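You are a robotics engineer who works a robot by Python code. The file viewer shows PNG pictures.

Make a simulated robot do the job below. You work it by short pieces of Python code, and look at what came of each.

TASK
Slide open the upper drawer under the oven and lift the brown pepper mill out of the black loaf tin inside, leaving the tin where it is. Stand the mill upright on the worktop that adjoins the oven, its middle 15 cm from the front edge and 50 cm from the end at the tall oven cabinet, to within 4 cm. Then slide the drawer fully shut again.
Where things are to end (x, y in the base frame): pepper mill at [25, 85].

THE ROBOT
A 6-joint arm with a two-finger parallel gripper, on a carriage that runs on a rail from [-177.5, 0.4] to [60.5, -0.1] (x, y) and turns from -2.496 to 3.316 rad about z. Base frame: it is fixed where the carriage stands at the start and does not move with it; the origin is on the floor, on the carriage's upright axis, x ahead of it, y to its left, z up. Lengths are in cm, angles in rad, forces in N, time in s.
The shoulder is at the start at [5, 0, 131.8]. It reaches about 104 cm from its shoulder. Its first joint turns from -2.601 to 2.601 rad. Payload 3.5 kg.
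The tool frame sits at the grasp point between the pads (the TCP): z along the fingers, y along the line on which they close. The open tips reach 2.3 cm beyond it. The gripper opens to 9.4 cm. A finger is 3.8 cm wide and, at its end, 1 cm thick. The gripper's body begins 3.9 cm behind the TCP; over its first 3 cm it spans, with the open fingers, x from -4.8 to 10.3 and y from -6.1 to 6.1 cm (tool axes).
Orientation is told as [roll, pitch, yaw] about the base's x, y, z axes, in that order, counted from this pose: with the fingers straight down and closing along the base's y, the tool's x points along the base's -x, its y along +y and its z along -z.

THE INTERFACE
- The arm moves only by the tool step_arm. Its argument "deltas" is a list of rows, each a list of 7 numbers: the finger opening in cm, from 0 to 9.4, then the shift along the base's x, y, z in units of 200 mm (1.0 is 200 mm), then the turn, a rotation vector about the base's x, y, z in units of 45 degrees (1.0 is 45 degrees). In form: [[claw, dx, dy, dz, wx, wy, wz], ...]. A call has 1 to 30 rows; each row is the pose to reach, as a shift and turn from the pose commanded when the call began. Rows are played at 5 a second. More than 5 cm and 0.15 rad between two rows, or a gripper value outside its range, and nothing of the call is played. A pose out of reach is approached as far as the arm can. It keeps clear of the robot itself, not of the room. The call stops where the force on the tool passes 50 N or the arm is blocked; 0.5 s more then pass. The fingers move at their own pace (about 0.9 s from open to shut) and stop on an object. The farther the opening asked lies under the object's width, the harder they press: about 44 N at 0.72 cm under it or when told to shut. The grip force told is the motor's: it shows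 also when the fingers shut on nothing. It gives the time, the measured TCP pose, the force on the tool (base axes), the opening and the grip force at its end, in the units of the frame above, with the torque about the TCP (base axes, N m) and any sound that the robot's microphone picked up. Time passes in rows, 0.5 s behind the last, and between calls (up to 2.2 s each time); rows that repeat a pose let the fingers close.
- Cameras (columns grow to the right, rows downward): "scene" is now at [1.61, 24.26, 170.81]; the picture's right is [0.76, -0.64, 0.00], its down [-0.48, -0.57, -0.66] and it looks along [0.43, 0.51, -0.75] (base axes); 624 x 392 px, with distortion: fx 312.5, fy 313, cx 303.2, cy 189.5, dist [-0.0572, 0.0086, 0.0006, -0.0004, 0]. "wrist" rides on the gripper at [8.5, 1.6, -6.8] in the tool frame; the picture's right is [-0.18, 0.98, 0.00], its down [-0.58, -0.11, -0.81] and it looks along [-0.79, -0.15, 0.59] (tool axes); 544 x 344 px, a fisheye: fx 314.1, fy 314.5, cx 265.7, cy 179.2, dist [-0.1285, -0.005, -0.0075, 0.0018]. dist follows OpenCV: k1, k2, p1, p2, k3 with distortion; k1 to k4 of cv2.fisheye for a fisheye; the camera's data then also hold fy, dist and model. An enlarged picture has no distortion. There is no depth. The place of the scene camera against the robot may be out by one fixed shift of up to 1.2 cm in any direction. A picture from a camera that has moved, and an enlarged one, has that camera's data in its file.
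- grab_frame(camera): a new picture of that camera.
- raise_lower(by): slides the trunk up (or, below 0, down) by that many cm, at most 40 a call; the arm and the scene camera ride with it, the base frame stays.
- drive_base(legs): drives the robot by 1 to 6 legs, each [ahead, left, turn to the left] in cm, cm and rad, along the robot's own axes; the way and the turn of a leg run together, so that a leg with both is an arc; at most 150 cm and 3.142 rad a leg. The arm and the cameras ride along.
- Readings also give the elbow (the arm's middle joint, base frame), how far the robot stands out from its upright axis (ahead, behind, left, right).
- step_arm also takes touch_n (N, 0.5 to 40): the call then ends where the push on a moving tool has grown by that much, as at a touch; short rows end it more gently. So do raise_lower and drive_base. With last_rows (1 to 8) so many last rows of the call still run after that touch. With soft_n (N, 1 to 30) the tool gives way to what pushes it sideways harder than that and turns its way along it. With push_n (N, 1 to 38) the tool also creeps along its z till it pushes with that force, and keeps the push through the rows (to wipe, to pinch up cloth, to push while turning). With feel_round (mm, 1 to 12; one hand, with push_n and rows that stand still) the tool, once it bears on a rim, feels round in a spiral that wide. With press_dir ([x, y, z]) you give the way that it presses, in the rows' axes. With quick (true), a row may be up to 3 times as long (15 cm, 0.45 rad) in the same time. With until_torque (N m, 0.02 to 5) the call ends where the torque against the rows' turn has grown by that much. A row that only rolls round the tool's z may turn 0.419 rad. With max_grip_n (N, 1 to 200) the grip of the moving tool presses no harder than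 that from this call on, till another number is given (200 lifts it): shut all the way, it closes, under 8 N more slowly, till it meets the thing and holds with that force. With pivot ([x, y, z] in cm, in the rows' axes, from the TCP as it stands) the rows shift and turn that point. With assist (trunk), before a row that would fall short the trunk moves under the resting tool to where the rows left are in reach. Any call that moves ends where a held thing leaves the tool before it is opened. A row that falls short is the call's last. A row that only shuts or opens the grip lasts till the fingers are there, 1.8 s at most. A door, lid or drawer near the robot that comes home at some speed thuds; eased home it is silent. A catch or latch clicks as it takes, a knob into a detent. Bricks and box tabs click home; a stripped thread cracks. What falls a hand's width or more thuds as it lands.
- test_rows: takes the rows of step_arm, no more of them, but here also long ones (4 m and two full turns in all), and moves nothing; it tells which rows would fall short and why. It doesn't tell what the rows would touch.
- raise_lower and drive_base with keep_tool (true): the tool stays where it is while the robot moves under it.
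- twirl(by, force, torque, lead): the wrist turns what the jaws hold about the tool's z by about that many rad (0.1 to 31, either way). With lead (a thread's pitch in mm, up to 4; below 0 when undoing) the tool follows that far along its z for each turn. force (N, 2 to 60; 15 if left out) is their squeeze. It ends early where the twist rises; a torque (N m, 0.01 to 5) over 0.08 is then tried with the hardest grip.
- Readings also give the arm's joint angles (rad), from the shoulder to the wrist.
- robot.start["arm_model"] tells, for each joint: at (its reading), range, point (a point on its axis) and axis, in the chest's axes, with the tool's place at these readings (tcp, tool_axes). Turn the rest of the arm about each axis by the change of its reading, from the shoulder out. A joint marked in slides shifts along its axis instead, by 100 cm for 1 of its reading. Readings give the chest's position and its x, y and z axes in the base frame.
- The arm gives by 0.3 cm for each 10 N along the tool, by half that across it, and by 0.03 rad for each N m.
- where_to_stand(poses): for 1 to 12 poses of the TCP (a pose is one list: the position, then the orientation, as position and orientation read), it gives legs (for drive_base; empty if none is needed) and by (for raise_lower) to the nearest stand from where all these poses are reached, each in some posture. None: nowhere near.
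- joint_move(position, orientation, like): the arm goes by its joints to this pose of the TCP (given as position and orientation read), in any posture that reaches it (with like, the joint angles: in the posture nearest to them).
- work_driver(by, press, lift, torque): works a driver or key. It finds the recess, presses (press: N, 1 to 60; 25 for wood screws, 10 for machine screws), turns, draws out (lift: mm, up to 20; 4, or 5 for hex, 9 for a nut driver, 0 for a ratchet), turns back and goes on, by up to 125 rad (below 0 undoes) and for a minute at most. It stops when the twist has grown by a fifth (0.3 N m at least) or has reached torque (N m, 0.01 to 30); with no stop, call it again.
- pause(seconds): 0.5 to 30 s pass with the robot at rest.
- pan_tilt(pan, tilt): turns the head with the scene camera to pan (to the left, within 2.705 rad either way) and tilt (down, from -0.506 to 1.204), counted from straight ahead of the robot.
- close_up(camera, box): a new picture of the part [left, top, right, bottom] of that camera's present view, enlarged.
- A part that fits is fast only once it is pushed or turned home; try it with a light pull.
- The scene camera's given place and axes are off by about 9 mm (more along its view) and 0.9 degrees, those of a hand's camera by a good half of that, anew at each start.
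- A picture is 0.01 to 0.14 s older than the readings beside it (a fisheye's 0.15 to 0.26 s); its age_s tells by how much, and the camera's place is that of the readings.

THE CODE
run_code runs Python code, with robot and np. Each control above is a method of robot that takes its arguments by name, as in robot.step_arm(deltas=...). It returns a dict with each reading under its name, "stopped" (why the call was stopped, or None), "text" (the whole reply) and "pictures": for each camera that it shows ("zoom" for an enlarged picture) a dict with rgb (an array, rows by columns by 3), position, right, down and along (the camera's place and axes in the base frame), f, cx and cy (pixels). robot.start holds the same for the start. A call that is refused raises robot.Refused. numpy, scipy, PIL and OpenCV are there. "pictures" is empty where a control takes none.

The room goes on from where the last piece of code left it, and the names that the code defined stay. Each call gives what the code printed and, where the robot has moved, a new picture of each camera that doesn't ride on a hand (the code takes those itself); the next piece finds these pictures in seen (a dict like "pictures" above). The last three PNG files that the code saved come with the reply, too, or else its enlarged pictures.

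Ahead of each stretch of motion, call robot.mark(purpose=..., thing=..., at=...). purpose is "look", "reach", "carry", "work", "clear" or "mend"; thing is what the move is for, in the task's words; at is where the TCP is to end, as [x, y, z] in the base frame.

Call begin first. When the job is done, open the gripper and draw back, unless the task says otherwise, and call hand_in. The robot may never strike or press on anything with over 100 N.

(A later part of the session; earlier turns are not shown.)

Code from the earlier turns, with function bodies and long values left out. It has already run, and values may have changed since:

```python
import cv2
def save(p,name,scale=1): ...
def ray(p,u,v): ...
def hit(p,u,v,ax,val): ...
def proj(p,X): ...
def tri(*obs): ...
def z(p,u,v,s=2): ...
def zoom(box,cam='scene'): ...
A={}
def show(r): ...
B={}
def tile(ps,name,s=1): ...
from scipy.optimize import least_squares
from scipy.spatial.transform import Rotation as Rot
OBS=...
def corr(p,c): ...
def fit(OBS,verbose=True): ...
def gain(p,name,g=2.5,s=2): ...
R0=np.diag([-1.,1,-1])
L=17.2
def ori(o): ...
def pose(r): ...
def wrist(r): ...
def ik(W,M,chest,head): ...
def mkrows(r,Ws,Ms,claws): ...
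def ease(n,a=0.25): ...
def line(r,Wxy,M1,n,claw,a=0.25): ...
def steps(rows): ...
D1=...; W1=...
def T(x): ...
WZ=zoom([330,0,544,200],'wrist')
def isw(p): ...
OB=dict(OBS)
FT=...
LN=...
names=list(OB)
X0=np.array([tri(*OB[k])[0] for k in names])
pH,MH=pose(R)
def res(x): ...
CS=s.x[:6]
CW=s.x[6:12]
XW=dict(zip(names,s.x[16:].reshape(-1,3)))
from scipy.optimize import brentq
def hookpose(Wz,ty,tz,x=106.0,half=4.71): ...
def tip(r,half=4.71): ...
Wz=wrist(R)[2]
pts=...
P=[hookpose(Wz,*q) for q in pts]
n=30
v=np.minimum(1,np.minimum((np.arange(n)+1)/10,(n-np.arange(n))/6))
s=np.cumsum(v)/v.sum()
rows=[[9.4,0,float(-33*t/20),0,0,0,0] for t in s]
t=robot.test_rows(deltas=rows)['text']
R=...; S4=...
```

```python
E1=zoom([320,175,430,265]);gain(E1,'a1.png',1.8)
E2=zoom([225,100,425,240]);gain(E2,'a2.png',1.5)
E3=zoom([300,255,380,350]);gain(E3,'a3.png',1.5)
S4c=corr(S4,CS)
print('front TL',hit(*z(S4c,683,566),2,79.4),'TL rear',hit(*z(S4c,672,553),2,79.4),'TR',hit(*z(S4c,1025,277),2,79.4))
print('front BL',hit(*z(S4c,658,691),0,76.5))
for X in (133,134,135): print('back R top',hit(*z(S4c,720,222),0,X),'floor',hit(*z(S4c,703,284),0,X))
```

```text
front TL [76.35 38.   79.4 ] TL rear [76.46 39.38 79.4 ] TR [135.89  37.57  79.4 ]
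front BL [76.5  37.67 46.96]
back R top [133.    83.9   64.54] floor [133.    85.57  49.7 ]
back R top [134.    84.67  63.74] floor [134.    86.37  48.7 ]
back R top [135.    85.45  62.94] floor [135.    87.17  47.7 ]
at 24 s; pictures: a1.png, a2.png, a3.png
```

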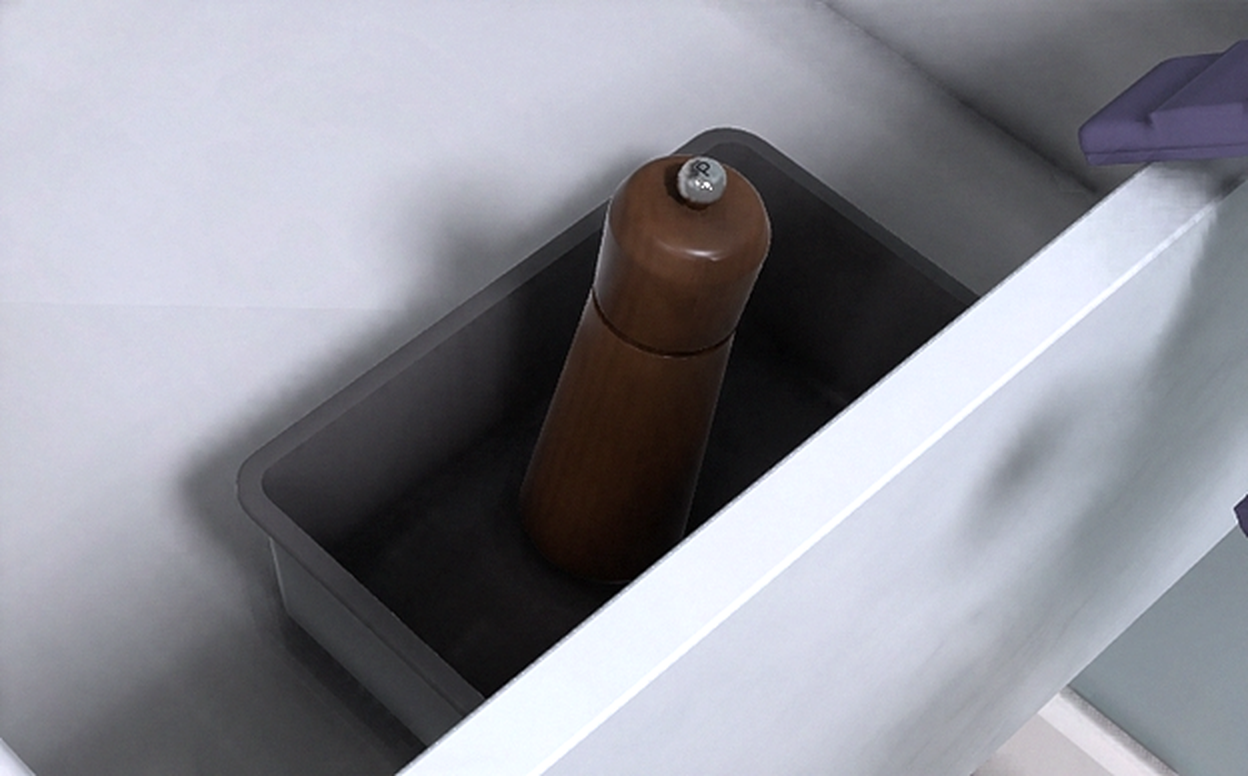

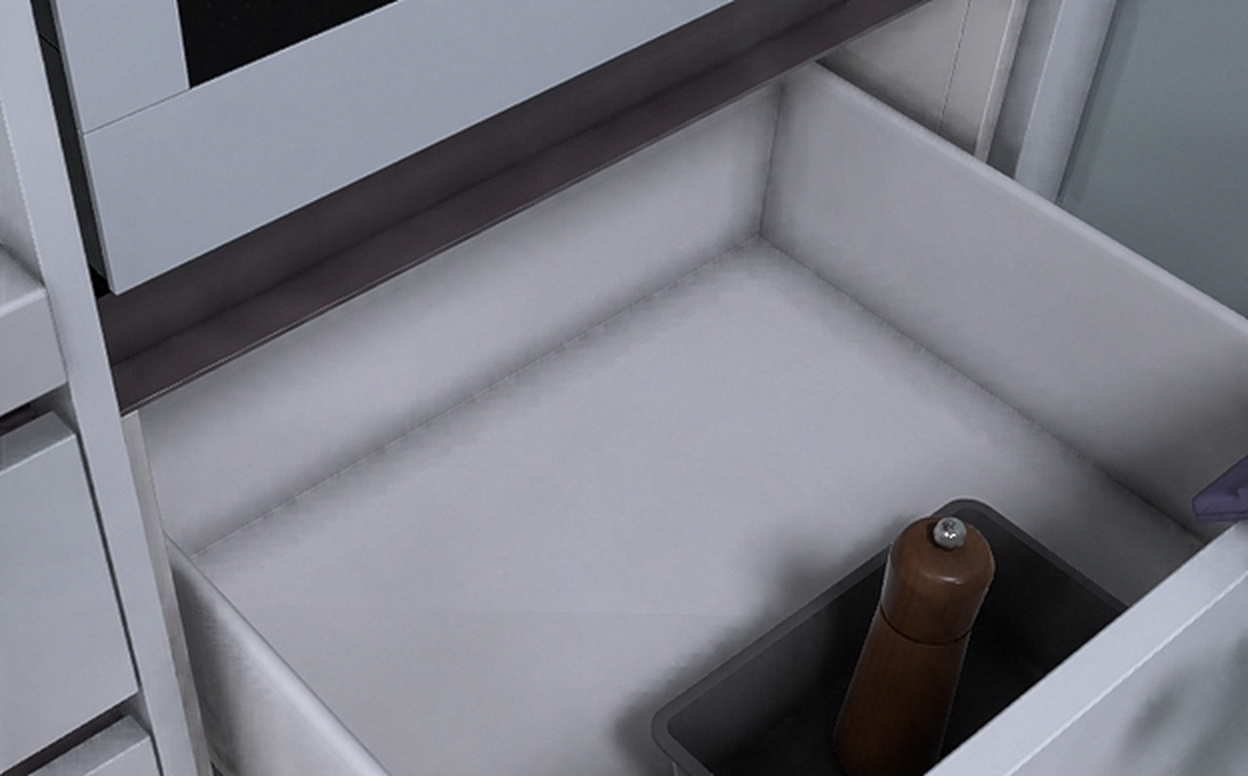

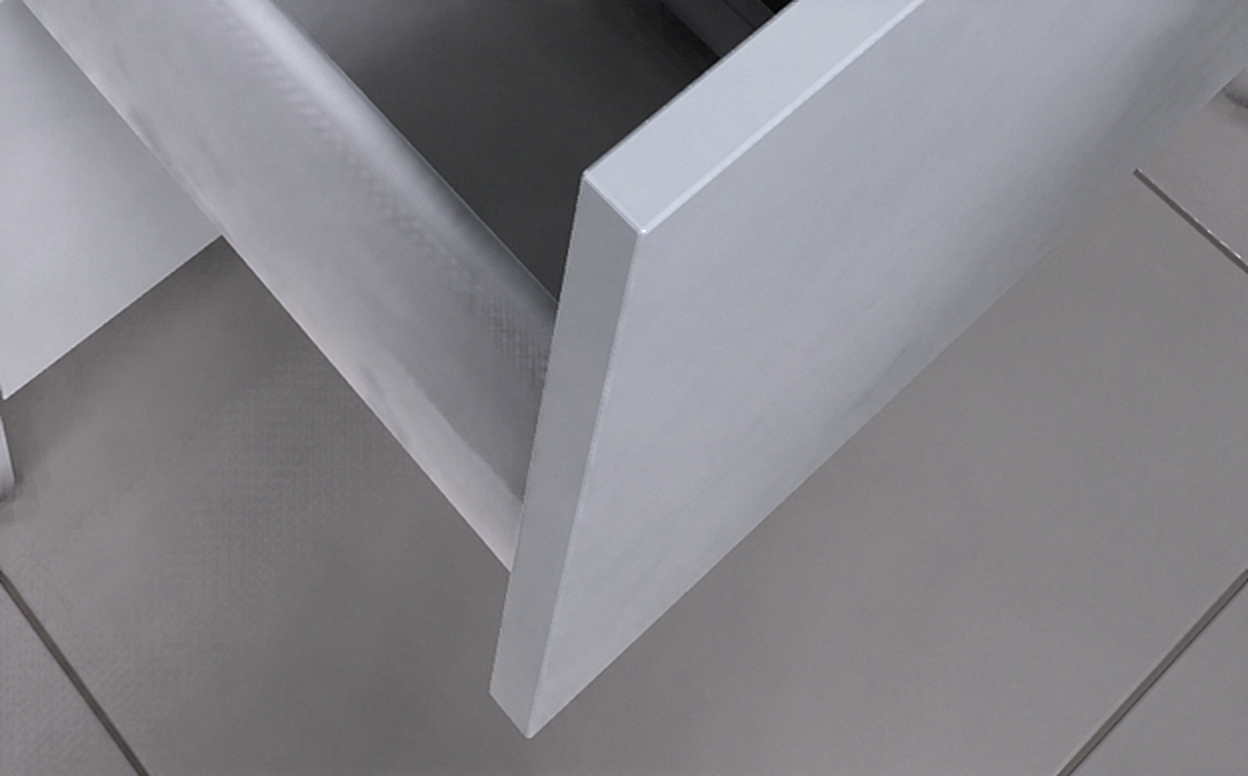

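```python
E1c,E2c=corr(E1,CS),corr(E2,CS)
for Z in (48,49,50,51,52):
    a=hit(*z(E2c,192,556),2,Z);b=hit(*z(E2c,758,236),2,Z);print(Z,a,b,(a[0]+b[0])/2)
def millfit(pc,Zf,base,knob):
    b=hit(*z(pc,*base),2,Zf);o,d=ray(*z(pc,*knob));t=(b[:2]-o[:2])@d[:2]/(d[:2]@d[:2]);return b,o+t*d
for Z in (49.5,50,50.5,51):
    print(Z,millfit(E1c,Z,(604,512),(702,180)))
dist=np.linalg.norm(np.array([105,54,62])-E1c['position'])
print('px per cm',2*E1['f']/((np.array([105,54,62])-E1c['position'])@E1c['along']))
for Z in (56,57,58): print(Z,hit(*z(E1c,237,485),2,Z),hit(*z(E1c,725,127),2,Z),hit(*z(E1c,975,297),2,Z),hit(*z(E1c,470,712),2,Z))
```

```text
48 [86.13 87.44 48.  ] [134.16  87.24  48.  ] 110.14288909657736
49 [85.75 86.64 49.  ] [133.16  86.44  49.  ] 109.45715495321126
50 [85.37 85.83 50.  ] [132.17  85.63  50.  ] 108.77142080984515
51 [85.   85.03 51.  ] [131.17  84.83  51.  ] 108.085686666479
52 [84.62 84.22 52.  ] [130.18  84.03  52.  ] 107.3999525231129
49.5 (array([106.89,  51.3 ,  49.5 ]), array([106.85,  51.39,  66.67]))
50 (array([106.56,  51.13,  50.  ]), array([106.52,  51.22,  67.06]))
50.5 (array([106.24,  50.96,  50.5 ]), array([106.19,  51.04,  67.45]))
51 (array([105.91,  50.78,  51.  ]), array([105.86,  50.87,  67.84]))
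px per cm 32.10339766849409
56 [94.43 57.16 56.  ] [118.49  57.31  56.  ] [118.9   46.87  56.  ] [94.15 46.83 56.  ]
57 [93.89 56.69 57.  ] [117.6   56.85  57.  ] [118.01  46.56  57.  ] [93.62 46.51 57.  ]
58 [93.35 56.23 58.  ] [116.72  56.38  58.  ] [117.12  46.24  58.  ] [93.08 46.19 58.  ]
at 24 s; pictures: none, as the robot has not moved
```

```python
Dn=zoom([480,170,624,392]);gain(Dn,'a2.png',2.0);Rarm=R
n=16
v=np.minimum(1,np.minimum((np.arange(n)+1)/3,(n-np.arange(n))/2));s=np.cumsum(v)/v.sum()
rows=[[9.4,0,float(-15*t/20),0,0,0,0] for t in s]
t=robot.test_rows(deltas=rows)['text'];print(t)
if t.startswith('every'):
    robot.mark(purpose='work',thing='upper drawer under the oven',at=[106,20.3,76.5])
    R=robot.step_arm(deltas=rows,touch_n=9);show(R);print(tip(R))
    S5=robot.grab_frame(camera='scene')['pictures']['scene'];save(S5,'s.png',2)
```

```text
every row is in reach
stopped stopped in row 11: the force on the tool changed by as much as was asked; the commanded pose now lies on the row's line, as far along as the tool got | clock 28.9 | position [106.06, 25.8, 76.57] | orientation [0.803, 0.003, -0.002] | wrist_force [1.4, 3.2, 2.6] | moment [-0.03, 0.04, -0.08] | opening 9.42 | finger_force 0.0 | joint angles [-0.286, 0.0, 0.04, 0.04, 0.782, -1.367, 0.202] | chest position [55.01, -0.13, 88.57] | robot x, y, heading [54.82, 0.17, -0.005] | ["joints allow a turn about the tool's z of: [2.793, -3.142]", "stopped in row 11: the force on the tool changed by as much as was asked; the commanded pose now lies on the row's line, as far along as the tool got"]
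[106.08  30.73  78.36]
at 29 s; pictures: scene, a2.png, s.png
```

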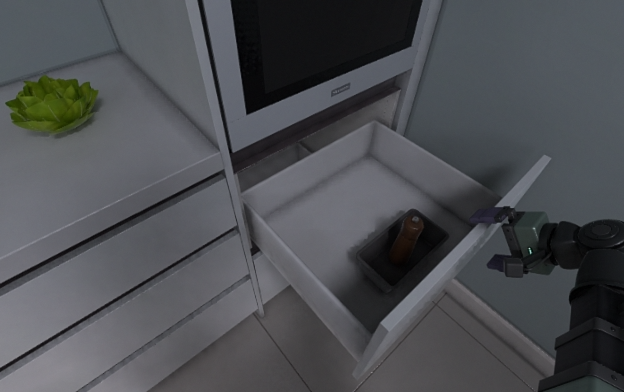

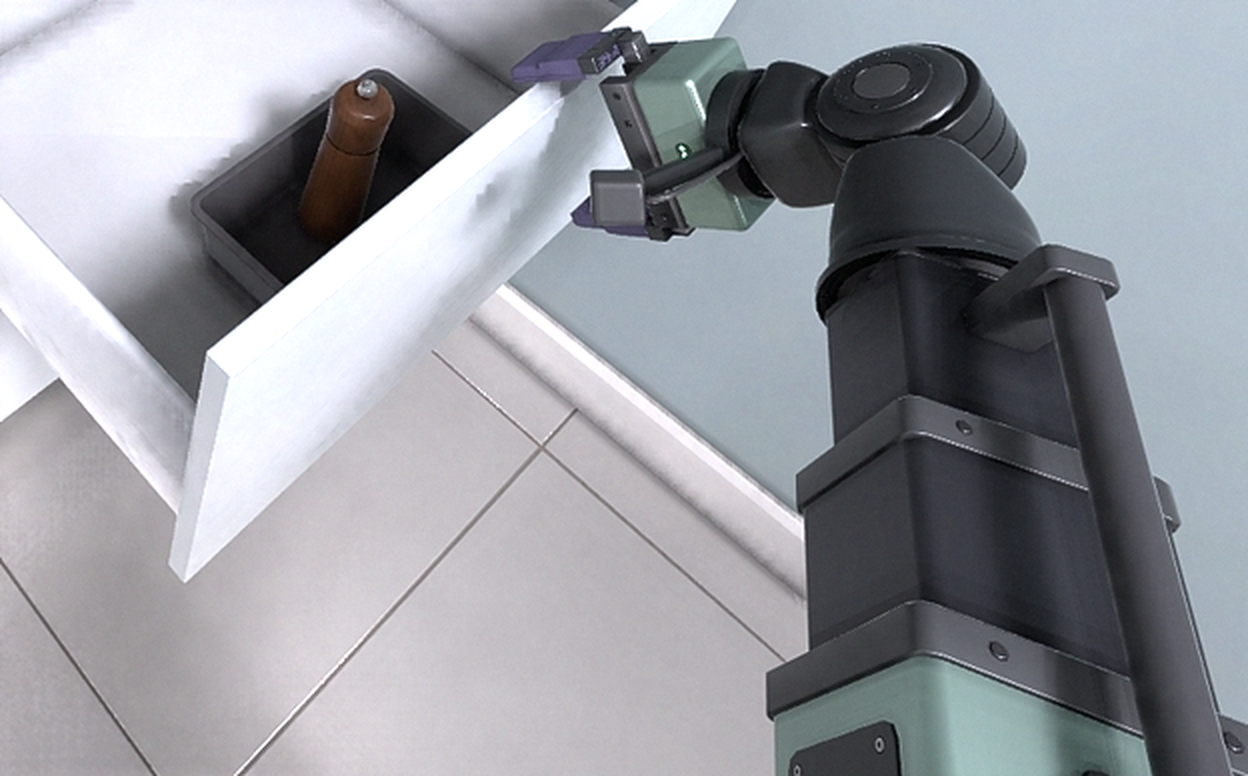

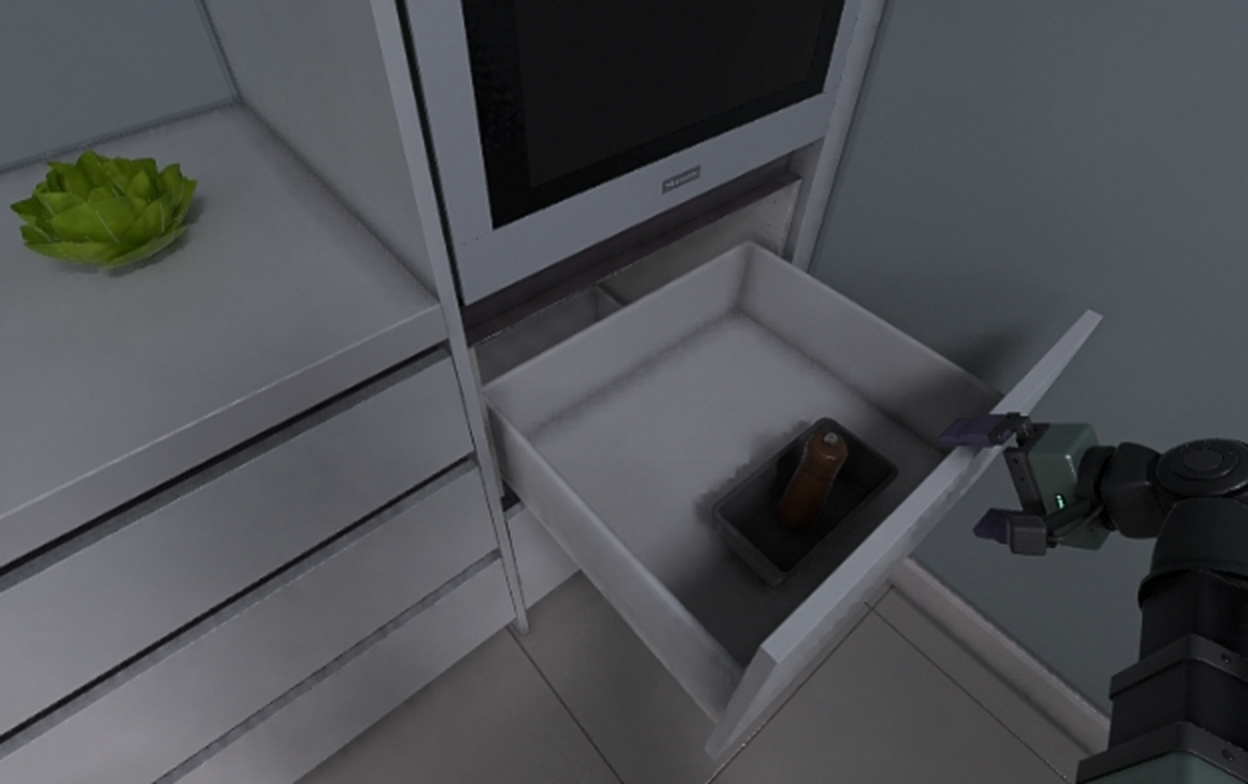

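```python
F1=zoom([345,200,460,300]);gain(F1,'a1.png',2.0)
F2=zoom([330,270,430,385]);gain(F2,'a2.png',1.6)
F3=zoom([500,135,580,195]);gain(F3,'a3.png',1.5)
# arm section from the earlier enlarged picture
Dc=corr(Dn,CS);Wa=wrist(Rarm);sh=np.array(Rarm['chest position'])+[5,0,0];a=(Wa-sh);a[2]=0;a/=np.linalg.norm(a);l=np.array([-a[1],a[0],0])
def armpt(u,v,ax,val):
    o,d=ray(*z(Dc,u,v));Mx=np.array([a,l,[0,0,1]]);o2=Mx@(o-Wa);d2=Mx@d;t=(val-o2[ax])/d2[ax];return o2+t*d2
for h in (4,4.5,5,5.5,6,6.5):
    print(h,'collar2 TL',armpt(908,398,2,h),'TR',armpt(1168,482,2,h),'BL',armpt(797,478,2,-h))
for h in (3.5,4,4.5,5):
    print(h,'seg TL',armpt(903,330,2,h),'BL',armpt(830,380,2,-h))
for h in (5,6,7):
    print(h,'collar1 TL',armpt(914,601,2,h),'BL',armpt(767,675,2,-h))
```

```text
4 collar2 TL [-17.85   4.12   4.  ] TR [-17.67  -3.41   4.  ] BL [-17.41   3.86  -4.  ]
4.5 collar2 TL [-18.23   4.42   4.5 ] TR [-18.06  -3.     4.5 ] BL [-17.1    3.62  -4.5 ]
5 collar2 TL [-18.61   4.72   5.  ] TR [-18.44  -2.59   5.  ] BL [-16.78   3.38  -5.  ]
5.5 collar2 TL [-19.     5.01   5.5 ] TR [-18.82  -2.19   5.5 ] BL [-16.47   3.14  -5.5 ]
6 collar2 TL [-19.38   5.31   6.  ] TR [-19.21  -1.78   6.  ] BL [-16.16   2.9   -6.  ]
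6.5 collar2 TL [-19.76   5.6    6.5 ] TR [-19.59  -1.37   6.5 ] BL [-15.85   2.66  -6.5 ]
3.5 seg TL [-14.58   3.74   3.5 ] BL [-12.57   2.68  -3.5 ]
4 seg TL [-15.     4.04   4.  ] BL [-12.19   2.42  -4.  ]
4.5 seg TL [-15.43   4.34   4.5 ] BL [-11.82   2.17  -4.5 ]
5 seg TL [-15.85   4.63   5.  ] BL [-11.44   1.91  -5.  ]
5 collar1 TL [-25.59   5.16   5.  ] BL [-25.12   4.6   -5.  ]
6 collar1 TL [-26.14   5.74   6.  ] BL [-24.69   4.15  -6.  ]
7 collar1 TL [-26.68   6.32   7.  ] BL [-24.27   3.69  -7.  ]
at 29 s; pictures: a1.png, a2.png, a3.png
```

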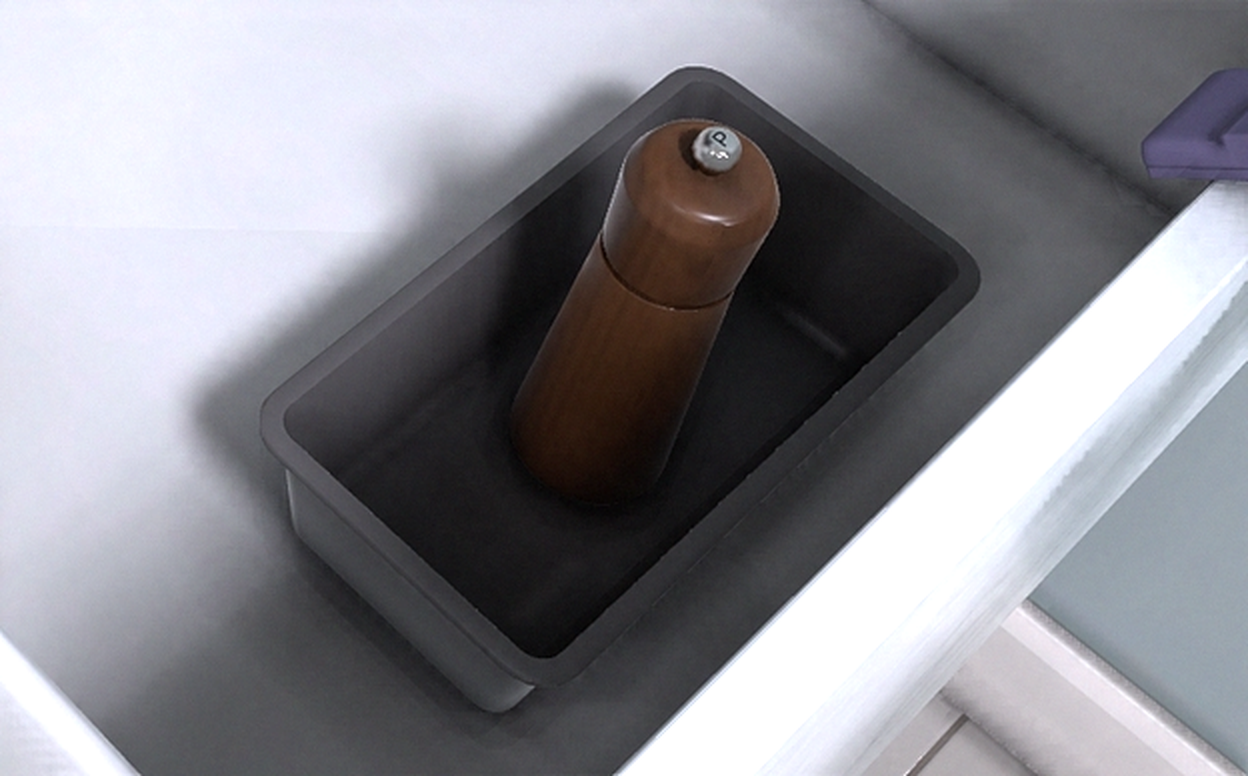

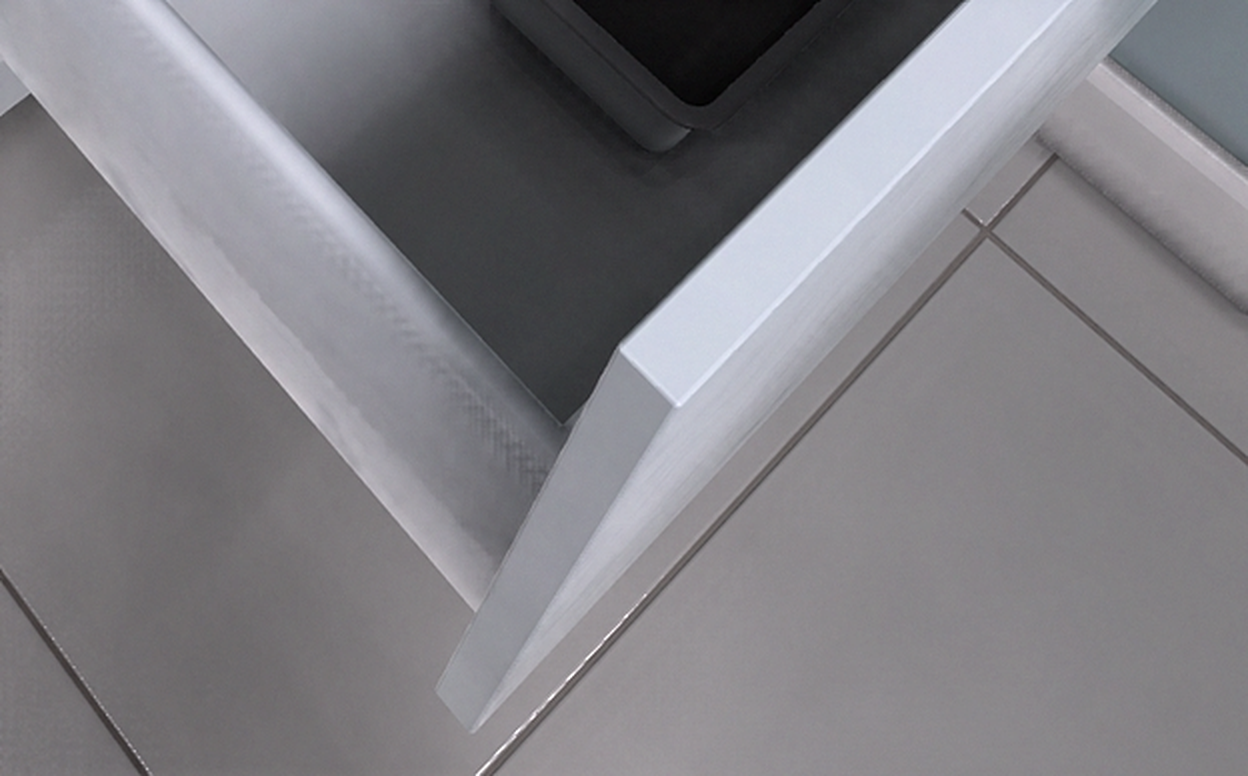

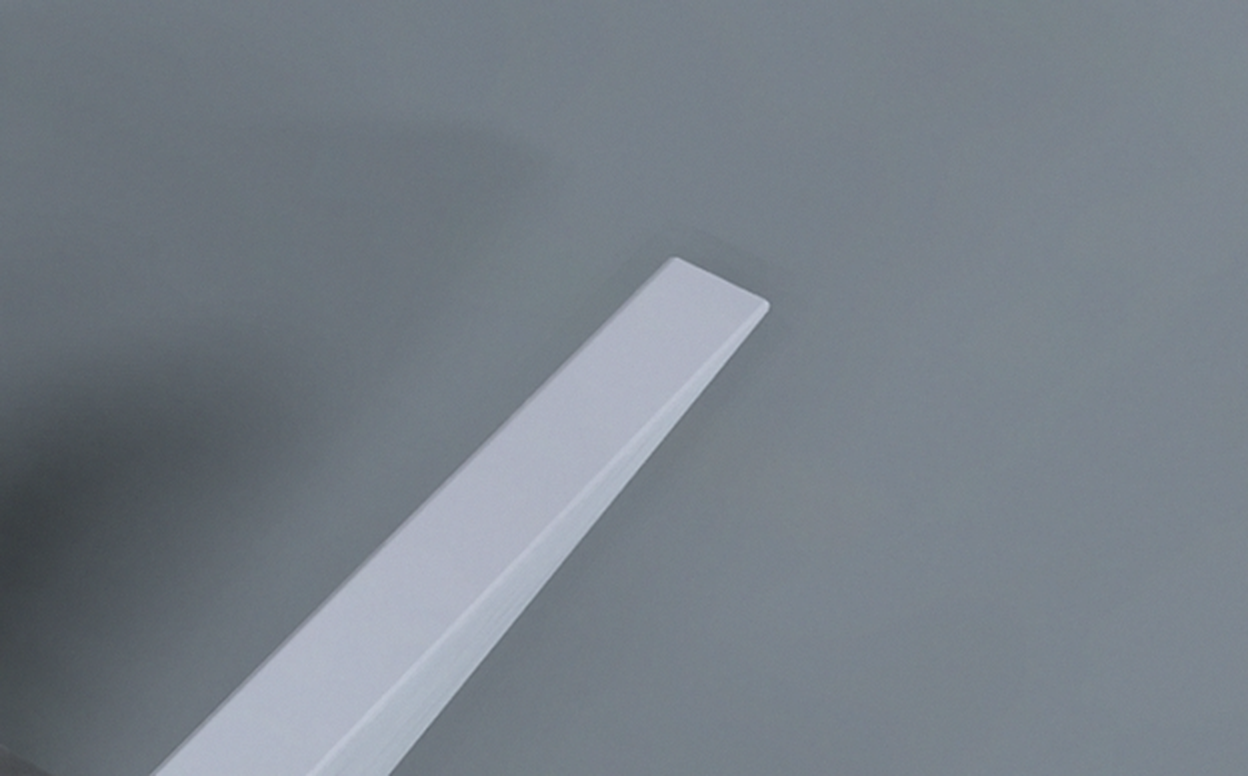

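```python
F1c,F2c,F3c,E3c=[corr(q,CS) for q in (F1,F2,F3,E3)]
a1=hit(*z(E3c,642,233),2,79.35);a2=hit(*z(F2c,678,405),2,79.35);print(a1,a2,hit(*z(F2c,620,346),2,79.4),hit(*z(F3c,768,304),2,79.35),hit(*z(F3c,674,257),2,79.4))
dy=a2[1]-a1[1];print('shift',dy)
E1s=dict(E1c);E1s['position']=E1c['position']+[0,dy,0]
print('knob',tri(z(E1s,702,180),z(F1c,717,149)))
print('P',tri(z(E1s,703,168),z(F1c,720,138)))
print('tin far corner',tri(z(E1s,725,127),z(F1c,695,67)),'left',tri(z(E1s,237,485),z(F1c,260,420)))
for Z in (50,50.5,51): print(Z,millfit(F1c,Z,(591,428),(717,149)))
def cyl(pc,c,prof,name,g=2.0):
    im=cv2.resize(np.clip(pc['rgb']*g,0,255).astype(np.uint8),None,fx=2,fy=2,interpolation=cv2.INTER_CUBIC).copy()
    t=np.linspace(0,2*np.pi,50)
    for zz,r in prof:
        for q in proj(pc,np.c_[c[0]+r*np.cos(t),c[1]+r*np.sin(t),t*0+zz])*2+.5: cv2.circle(im,(int(q[0]),int(q[1])),1,(0,255,0),-1)
    save(im,name)
b,k=millfit(F1c,50.3,(591,428),(717,149))
cyl(F1c,k,[(50.3,2.95),(61.3,2.2),(65,2.5),(66.2,1.6),(k[2],0.75)],'a1.png')
```

```text
[76.41 37.73 79.35] [76.42 28.15 79.35] [76.39 29.8  79.4 ] [136.09  28.    79.35] [136.06  29.64  79.4 ]
shift -9.571676678318834
knob (array([106.21,  41.49,  67.4 ]), [0.019184152317704664, 0.019184152317715003])
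P (array([106.12,  41.52,  67.98]), [0.005380424175502592, 0.005380424175546515])
tin far corner (array([117.88,  47.43,  56.64]), [0.02812214678916228, 0.028122146789156248]) left (array([94.57, 47.68, 55.81]), [0.036615454252348266, 0.03661545425238412])
50 (array([106.79,  41.66,  50.  ]), array([106.78,  41.69,  66.69]))
50.5 (array([106.46,  41.55,  50.5 ]), array([106.45,  41.57,  67.08]))
51 (array([106.13,  41.44,  51.  ]), array([106.12,  41.46,  67.47]))
at 29 s; pictures: a1.png
```

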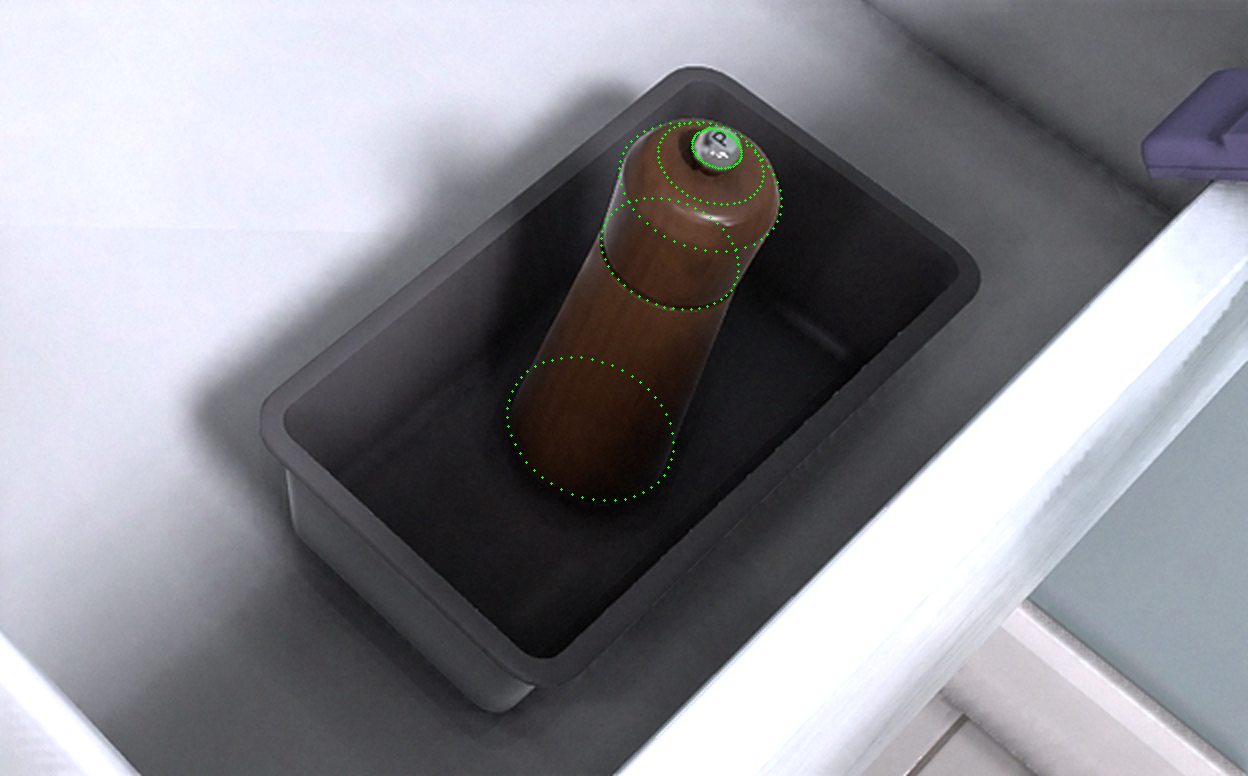

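```python
MILL=np.array([106.2,41.5]);
def toolM(az,tau,up=True):
    zt=np.array([np.sin(tau)*np.cos(az),np.sin(tau)*np.sin(az),-np.cos(tau)])
    xt=np.array([np.cos(tau)*np.cos(az),np.cos(tau)*np.sin(az),np.sin(tau)])*(1 if up else -1)
    return np.c_[xt,np.cross(zt,xt),zt]
corner=np.array([76.4,29.85])
for tau in (50,60,65,70):
  for az in (-30,-45,-60,-75):
    M=toolM(np.radians(az),np.radians(tau));W=np.r_[MILL,63.8]-L*M[:,2]
    out=[]
    for hd in (0,0.6):
        xs=brentq(lambda x:np.linalg.norm(W[:2]-np.array([x+5*np.cos(hd),5*np.sin(hd)]))-87.0,-50,60)
        sh=np.array([xs+5*np.cos(hd),5*np.sin(hd)]);a=(W[:2]-sh)/87
        out.append((round(xs,1),round(float(-(a[0]*(corner-sh)[1]-a[1]*(corner-sh)[0])),1),round(float((W[:2]-corner)@a),1)))
    print(tau,az,W,[tuple(map(float,o)) for o in out],ik(W,M,[out[0][0],0],0))
```

```text
50 -30 [94.79 48.09 74.86] [(17.3, 5.0, 25.4), (16.4, 6.0, 25.2)] [-0.59 86.99 -0.82 -1.22 -1.88]
50 -45 [96.88 50.82 74.86] [(21.3, 5.1, 28.9), (20.2, 6.2, 28.7)] [-0.62 86.97 -0.87 -1.45 -1.68]
50 -60 [99.61 52.91 74.86] [(25.6, 4.2, 32.5), (24.3, 5.5, 32.3)] [-0.65 86.96 -0.87 -1.67 -1.49]
50 -75 [102.79  54.23  74.86] [(29.8, 2.6, 35.8), (28.5, 4.1, 35.7)] [-0.67 86.97 -0.83 -1.88 -1.3 ]
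60 -30 [93.3  48.95 72.4 ] [(16.4, 6.3, 24.7), (15.4, 7.2, 24.5)] [-0.6  86.98 -1.   -1.19 -1.81]
60 -45 [95.67 52.03 72.4 ] [(20.9, 6.3, 28.7), (19.8, 7.4, 28.4)] [-0.64 87.03 -1.04 -1.45 -1.64]
60 -60 [98.75 54.4  72.4 ] [(25.9, 5.2, 32.8), (24.6, 6.5, 32.6)] [-0.68 86.97 -1.04 -1.7  -1.49]
60 -75 [102.34  55.89  72.4 ] [(30.7, 3.3, 36.6), (29.3, 4.8, 36.4)] [-0.7  86.98 -1.   -1.95 -1.34]
65 -30 [92.7  49.29 71.07] [(16.0, 6.8, 24.4), (15.0, 7.7, 24.2)] [-0.6  87.01 -1.09 -1.17 -1.77]
65 -45 [95.18 52.52 71.07] [(20.8, 6.7, 28.7), (19.6, 7.9, 28.4)] [-0.65 87.02 -1.13 -1.45 -1.63]
65 -60 [98.41 55.   71.07] [(26.0, 5.6, 32.9), (24.7, 6.9, 32.7)] [-0.68 87.   -1.13 -1.72 -1.5 ]
65 -75 [102.17  56.56  71.07] [(31.1, 3.5, 36.9), (29.6, 5.1, 36.8)] [-0.71 86.97 -1.09 -1.97 -1.37]
70 -30 [92.2  49.58 69.68] [(15.7, 7.2, 24.2), (14.7, 8.1, 23.9)] [-0.61 87.01 -1.19 -1.16 -1.73]
70 -45 [94.77 52.93 69.68] [(20.7, 7.1, 28.6), (19.5, 8.3, 28.3)] [-0.65 87.02 -1.22 -1.45 -1.62]
70 -60 [98.12 55.5  69.68] [(26.1, 5.9, 33.1), (24.8, 7.3, 32.8)] [-0.69 87.01 -1.22 -1.73 -1.51]
70 -75 [102.02  57.11  69.68] [(31.4, 3.7, 37.2), (29.9, 5.3, 37.0)] [-0.72 86.99 -1.19 -2.   -1.41]
at 29 s; pictures: none, as the robot has not moved
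```

```python
AZ,TAU=np.radians(-38),np.radians(63)
MG=toolM(AZ,TAU);WG=np.r_[MILL,63.8]-L*MG[:,2]
xs=brentq(lambda x:np.linalg.norm(WG[:2]-np.array([x+5,0]))-86.8,-50,60);print(WG,xs)
robot.mark(purpose='clear',thing='upper drawer under the oven',at=[106,25.8,90.5])
R=robot.raise_lower(by=14);show(R)
robot.mark(purpose='reach',thing='brown pepper mill',at=[106.2,41.5,94.7])
R=robot.drive_base(legs=[[round(xs-R['chest position'][0],1),0,0]]);show(R)
def fk(q,chest,head):
    phi=head-q[0];sh=np.array(chest[:2])+5*np.array([np.cos(head),np.sin(head)])
    M=Rot.from_rotvec([0,0,phi]).as_matrix()@Rot.from_rotvec([q[2],0,0]).as_matrix()@Rot.from_rotvec([0,-(q[3]+np.pi/2),0]).as_matrix()@Rot.from_rotvec([0,0,-q[4]]).as_matrix()@R0
    return sh+q[1]*np.array([np.cos(phi),np.sin(phi)]),M
def jline(r,W1,M1,n,claw,a=0.2):
    ch=r['chest position'];hd=r['robot x, y, heading'][2];W0=wrist(r);M0=pose(r)[1]
    q0=ik(W0,M0,ch,hd);q1=ik(np.r_[W1[:2],0],M1,ch,hd);Ws=[];Ms=[]
    for t in ease(n,a):
        w,M=fk(q0+(q1-q0)*t,ch,hd);Ws.append(np.r_[w,W0[2]]);Ms.append(M)
    return Ws,Ms,[claw]*n
Ws,Ms,cl=jline(R,WG,MG,28,9.4)
rows=mkrows(R,Ws,Ms,cl);print(steps(rows));print(robot.test_rows(deltas=rows)['text'])
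HAND=np.array([[x,y,zz] for x in(-1.9,1.9) for y in(-5.8,5.8) for zz in (2.3,)]+[[x,y,zz] for x in(-4.8,4.8) for y in(-6.3,6.3) for zz in (-3.9,-9)]+[[10.5,y,zz] for y in (-0.5,3.7) for zz in (-4.5,-9)])
print('lowest',min((W+L*M[:,2]+HAND@M.T)[:,2].min() for W,M in zip(Ws,Ms)),'max y',max((W+L*M[:,2]+HAND@M.T)[:,1].max() for W,M in zip(Ws,Ms)))
```

```text
[94.12 50.94 71.61] 18.8394585528382
stopped None | clock 30.9 | position [105.98, 25.54, 90.77] | orientation [0.801, 0.003, 0.0] | wrist_force [0.4, -0.3, -0.7] | moment [-0.01, 0.03, -0.01] | opening 9.42 | finger_force 0.0 | joint angles [-0.286, 0.0, 0.04, 0.04, 0.78, -1.368, 0.202] | chest position [54.99, -0.09, 102.65] | robot x, y, heading [54.82, 0.17, -0.005] | []
stopped None | clock 33.3 | position [69.6, 26.06, 90.73] | orientation [0.801, 0.001, 0.005] | wrist_force [-1.0, -0.1, -0.7] | moment [-0.01, -0.04, -0.01] | opening 9.42 | finger_force 0.1 | joint angles [-0.286, 0.0, 0.04, 0.04, 0.782, -1.368, 0.202] | chest position [18.8, -0.2, 102.56] | robot x, y, heading [18.93, 0.29, 0.004] | []
(np.float64(2.11454386952116), 0.13390380305690167)
every row is in reach
lowest 82.28567945275647 max y 52.743114680678424
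at 33 s; pictures: scene
```

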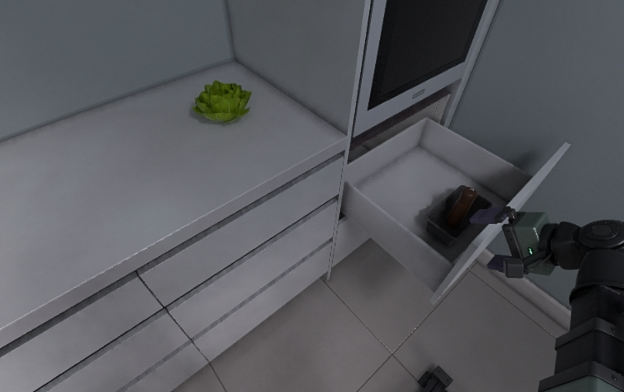

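```python
G1=zoom([415,165,515,255]);gain(G1,'a1.png',1.8)
G2=zoom([325,110,585,310])
G1c=corr(G1,CS);print('knob expected',proj(G1c,[106.2,41.5,67.4])[0]*2+.5)
R=robot.step_arm(deltas=rows);show(R);print(wrist(R))
W4=robot.grab_frame(camera='wrist')['pictures']['wrist'];gain(W4,'w.png',1.3)
W4c=corr(W4,CW);print('knob expected',proj(W4c,[106.2,41.5,67.4])[0]*2+.5,'front corner',proj(W4c,[76.4,29.85,79.4])[0]*2+.5)
gain(G2,'a2.png',1.4)
```

```text
knob expected [678.4  206.72]
stopped None | clock 39.5 | position [106.27, 41.47, 94.84] | orientation [-0.002, 1.097, 2.477] | wrist_force [-0.9, -0.2, -0.2] | moment [-0.02, -0.02, -0.06] | opening 9.42 | finger_force 0.0 | joint angles [-0.623, 0.0, 0.236, 0.236, -1.082, -1.321, -1.702] | chest position [18.75, -0.2, 102.55] | robot x, y, heading [18.33, -0.3, 0.005] | ["joints allow a turn about the tool's z of: [4.712, -1.222]"]
[ 94.2   50.88 102.69]
knob expected [616.17 422.09] front corner [1044.25  599.37]
at 40 s; pictures: scene, a1.png, w.png, a2.png
```

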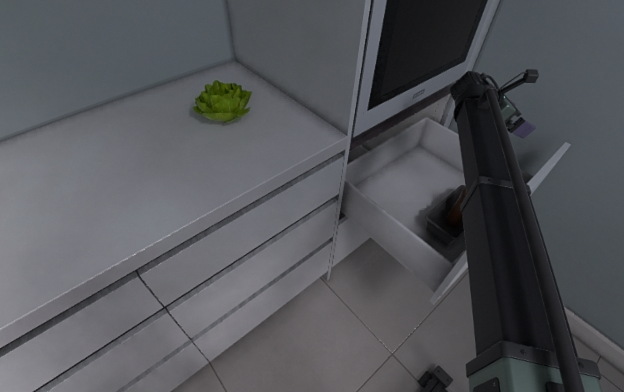

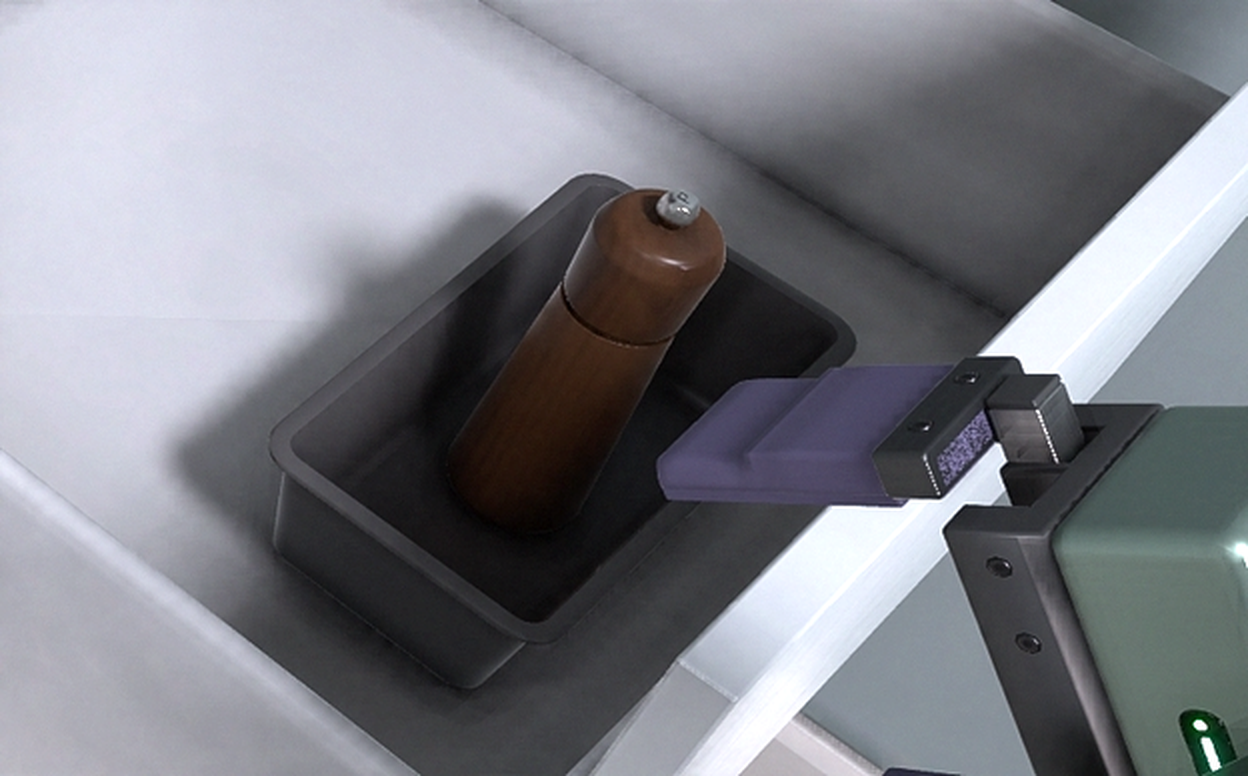

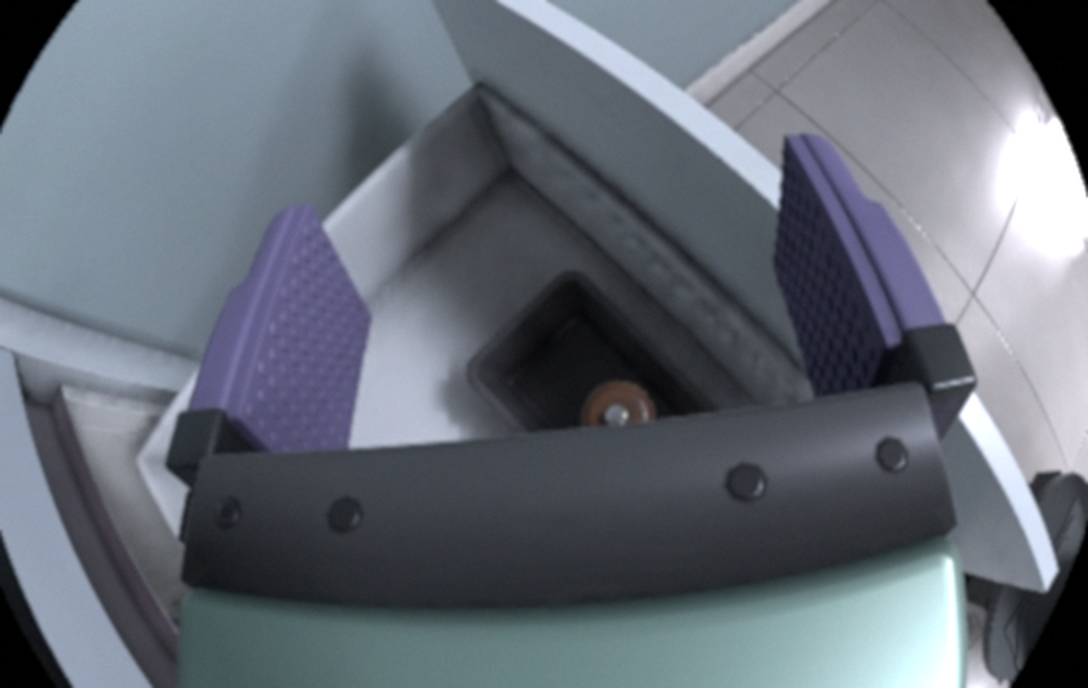

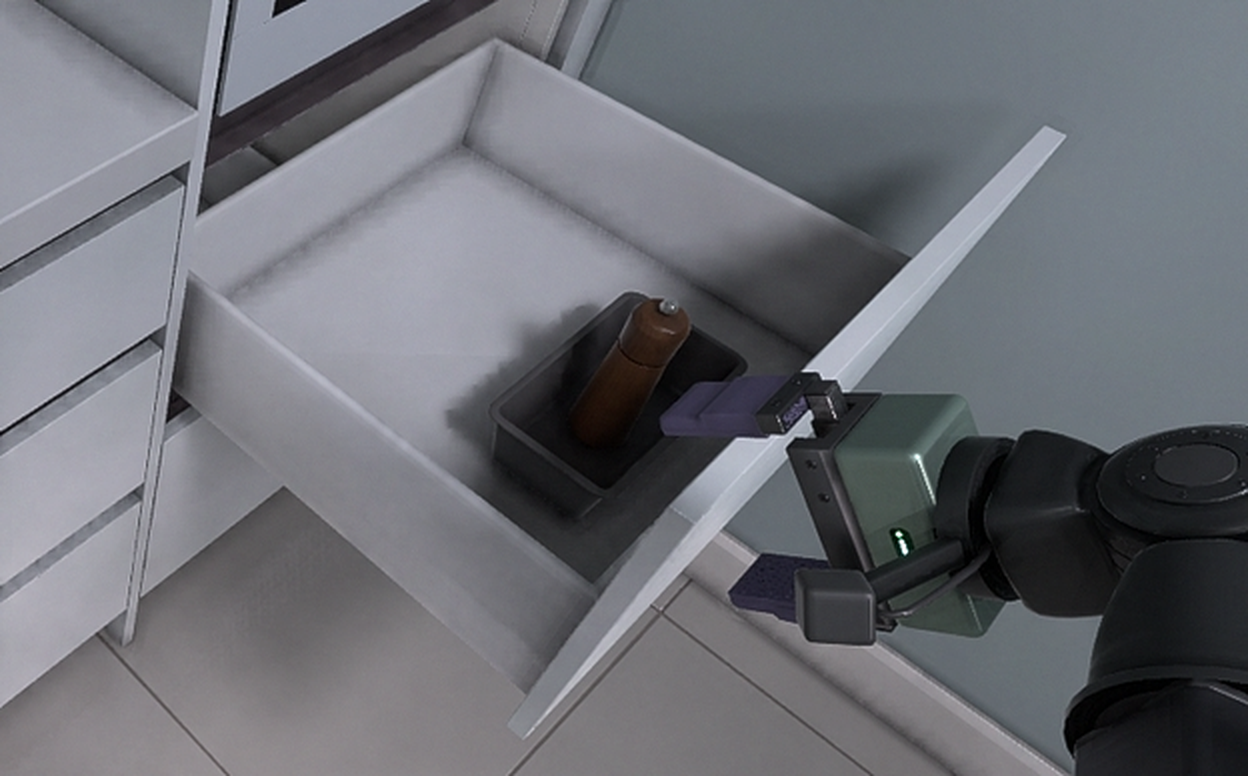

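```python
G2c=corr(G2,CS);S5c=corr(S5,CS)
print('back right top',tri(z(G2c,497,39),z(S5c,750,240)))
print('front corner',tri(z(G1c,680,660),z(F2c,620,346)))
print('knob',tri(z(G1c,678,208),z(F1c,717,149),z(W4c,617,416)))
print('left side top',[hit(*z(G2c,400,437),0,X) for X in (78.5,79.5)])
robot.mark(purpose='reach',thing='brown pepper mill',at=[106.2,41.5,63.8])
R=robot.raise_lower(by=-20);show(R)
W5=robot.grab_frame(camera='wrist')['pictures']['wrist'];gain(W5,'w.png',1.3)
W5c=corr(W5,CW);print('knob expected',proj(W5c,[106.2,41.5,67.4])[0]*2+.5)
H1=zoom([430,110,600,260]);gain(H1,'a1.png',1.6)
```

```text
back right top (array([132.77,  76.75,  64.67]), [0.04292182782084389, 0.04292182782084652])
front corner (array([76.38, 29.78, 79.41]), [0.019903227502006317, 0.019903227502012025])
knob (array([106.38,  41.42,  67.22]), [0.09916958111454564, 0.12433846556376292, 0.22316466530711127])
left side top [array([78.5 , 48.09, 65.49]), array([79.5 , 48.49, 64.21])]
stopped None | clock 42.3 | position [106.13, 41.45, 74.9] | orientation [-0.002, 1.097, 2.477] | wrist_force [-0.7, -0.1, 0.1] | moment [0.0, -0.04, -0.03] | opening 9.42 | finger_force 0.1 | joint angles [-0.623, 0.0, 0.236, 0.236, -1.08, -1.321, -1.702] | chest position [18.7, -0.05, 82.71] | robot x, y, heading [18.33, -0.31, 0.005] | []
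knob expected [589.17 375.69]
at 42 s; pictures: scene, w.png, a1.png
```

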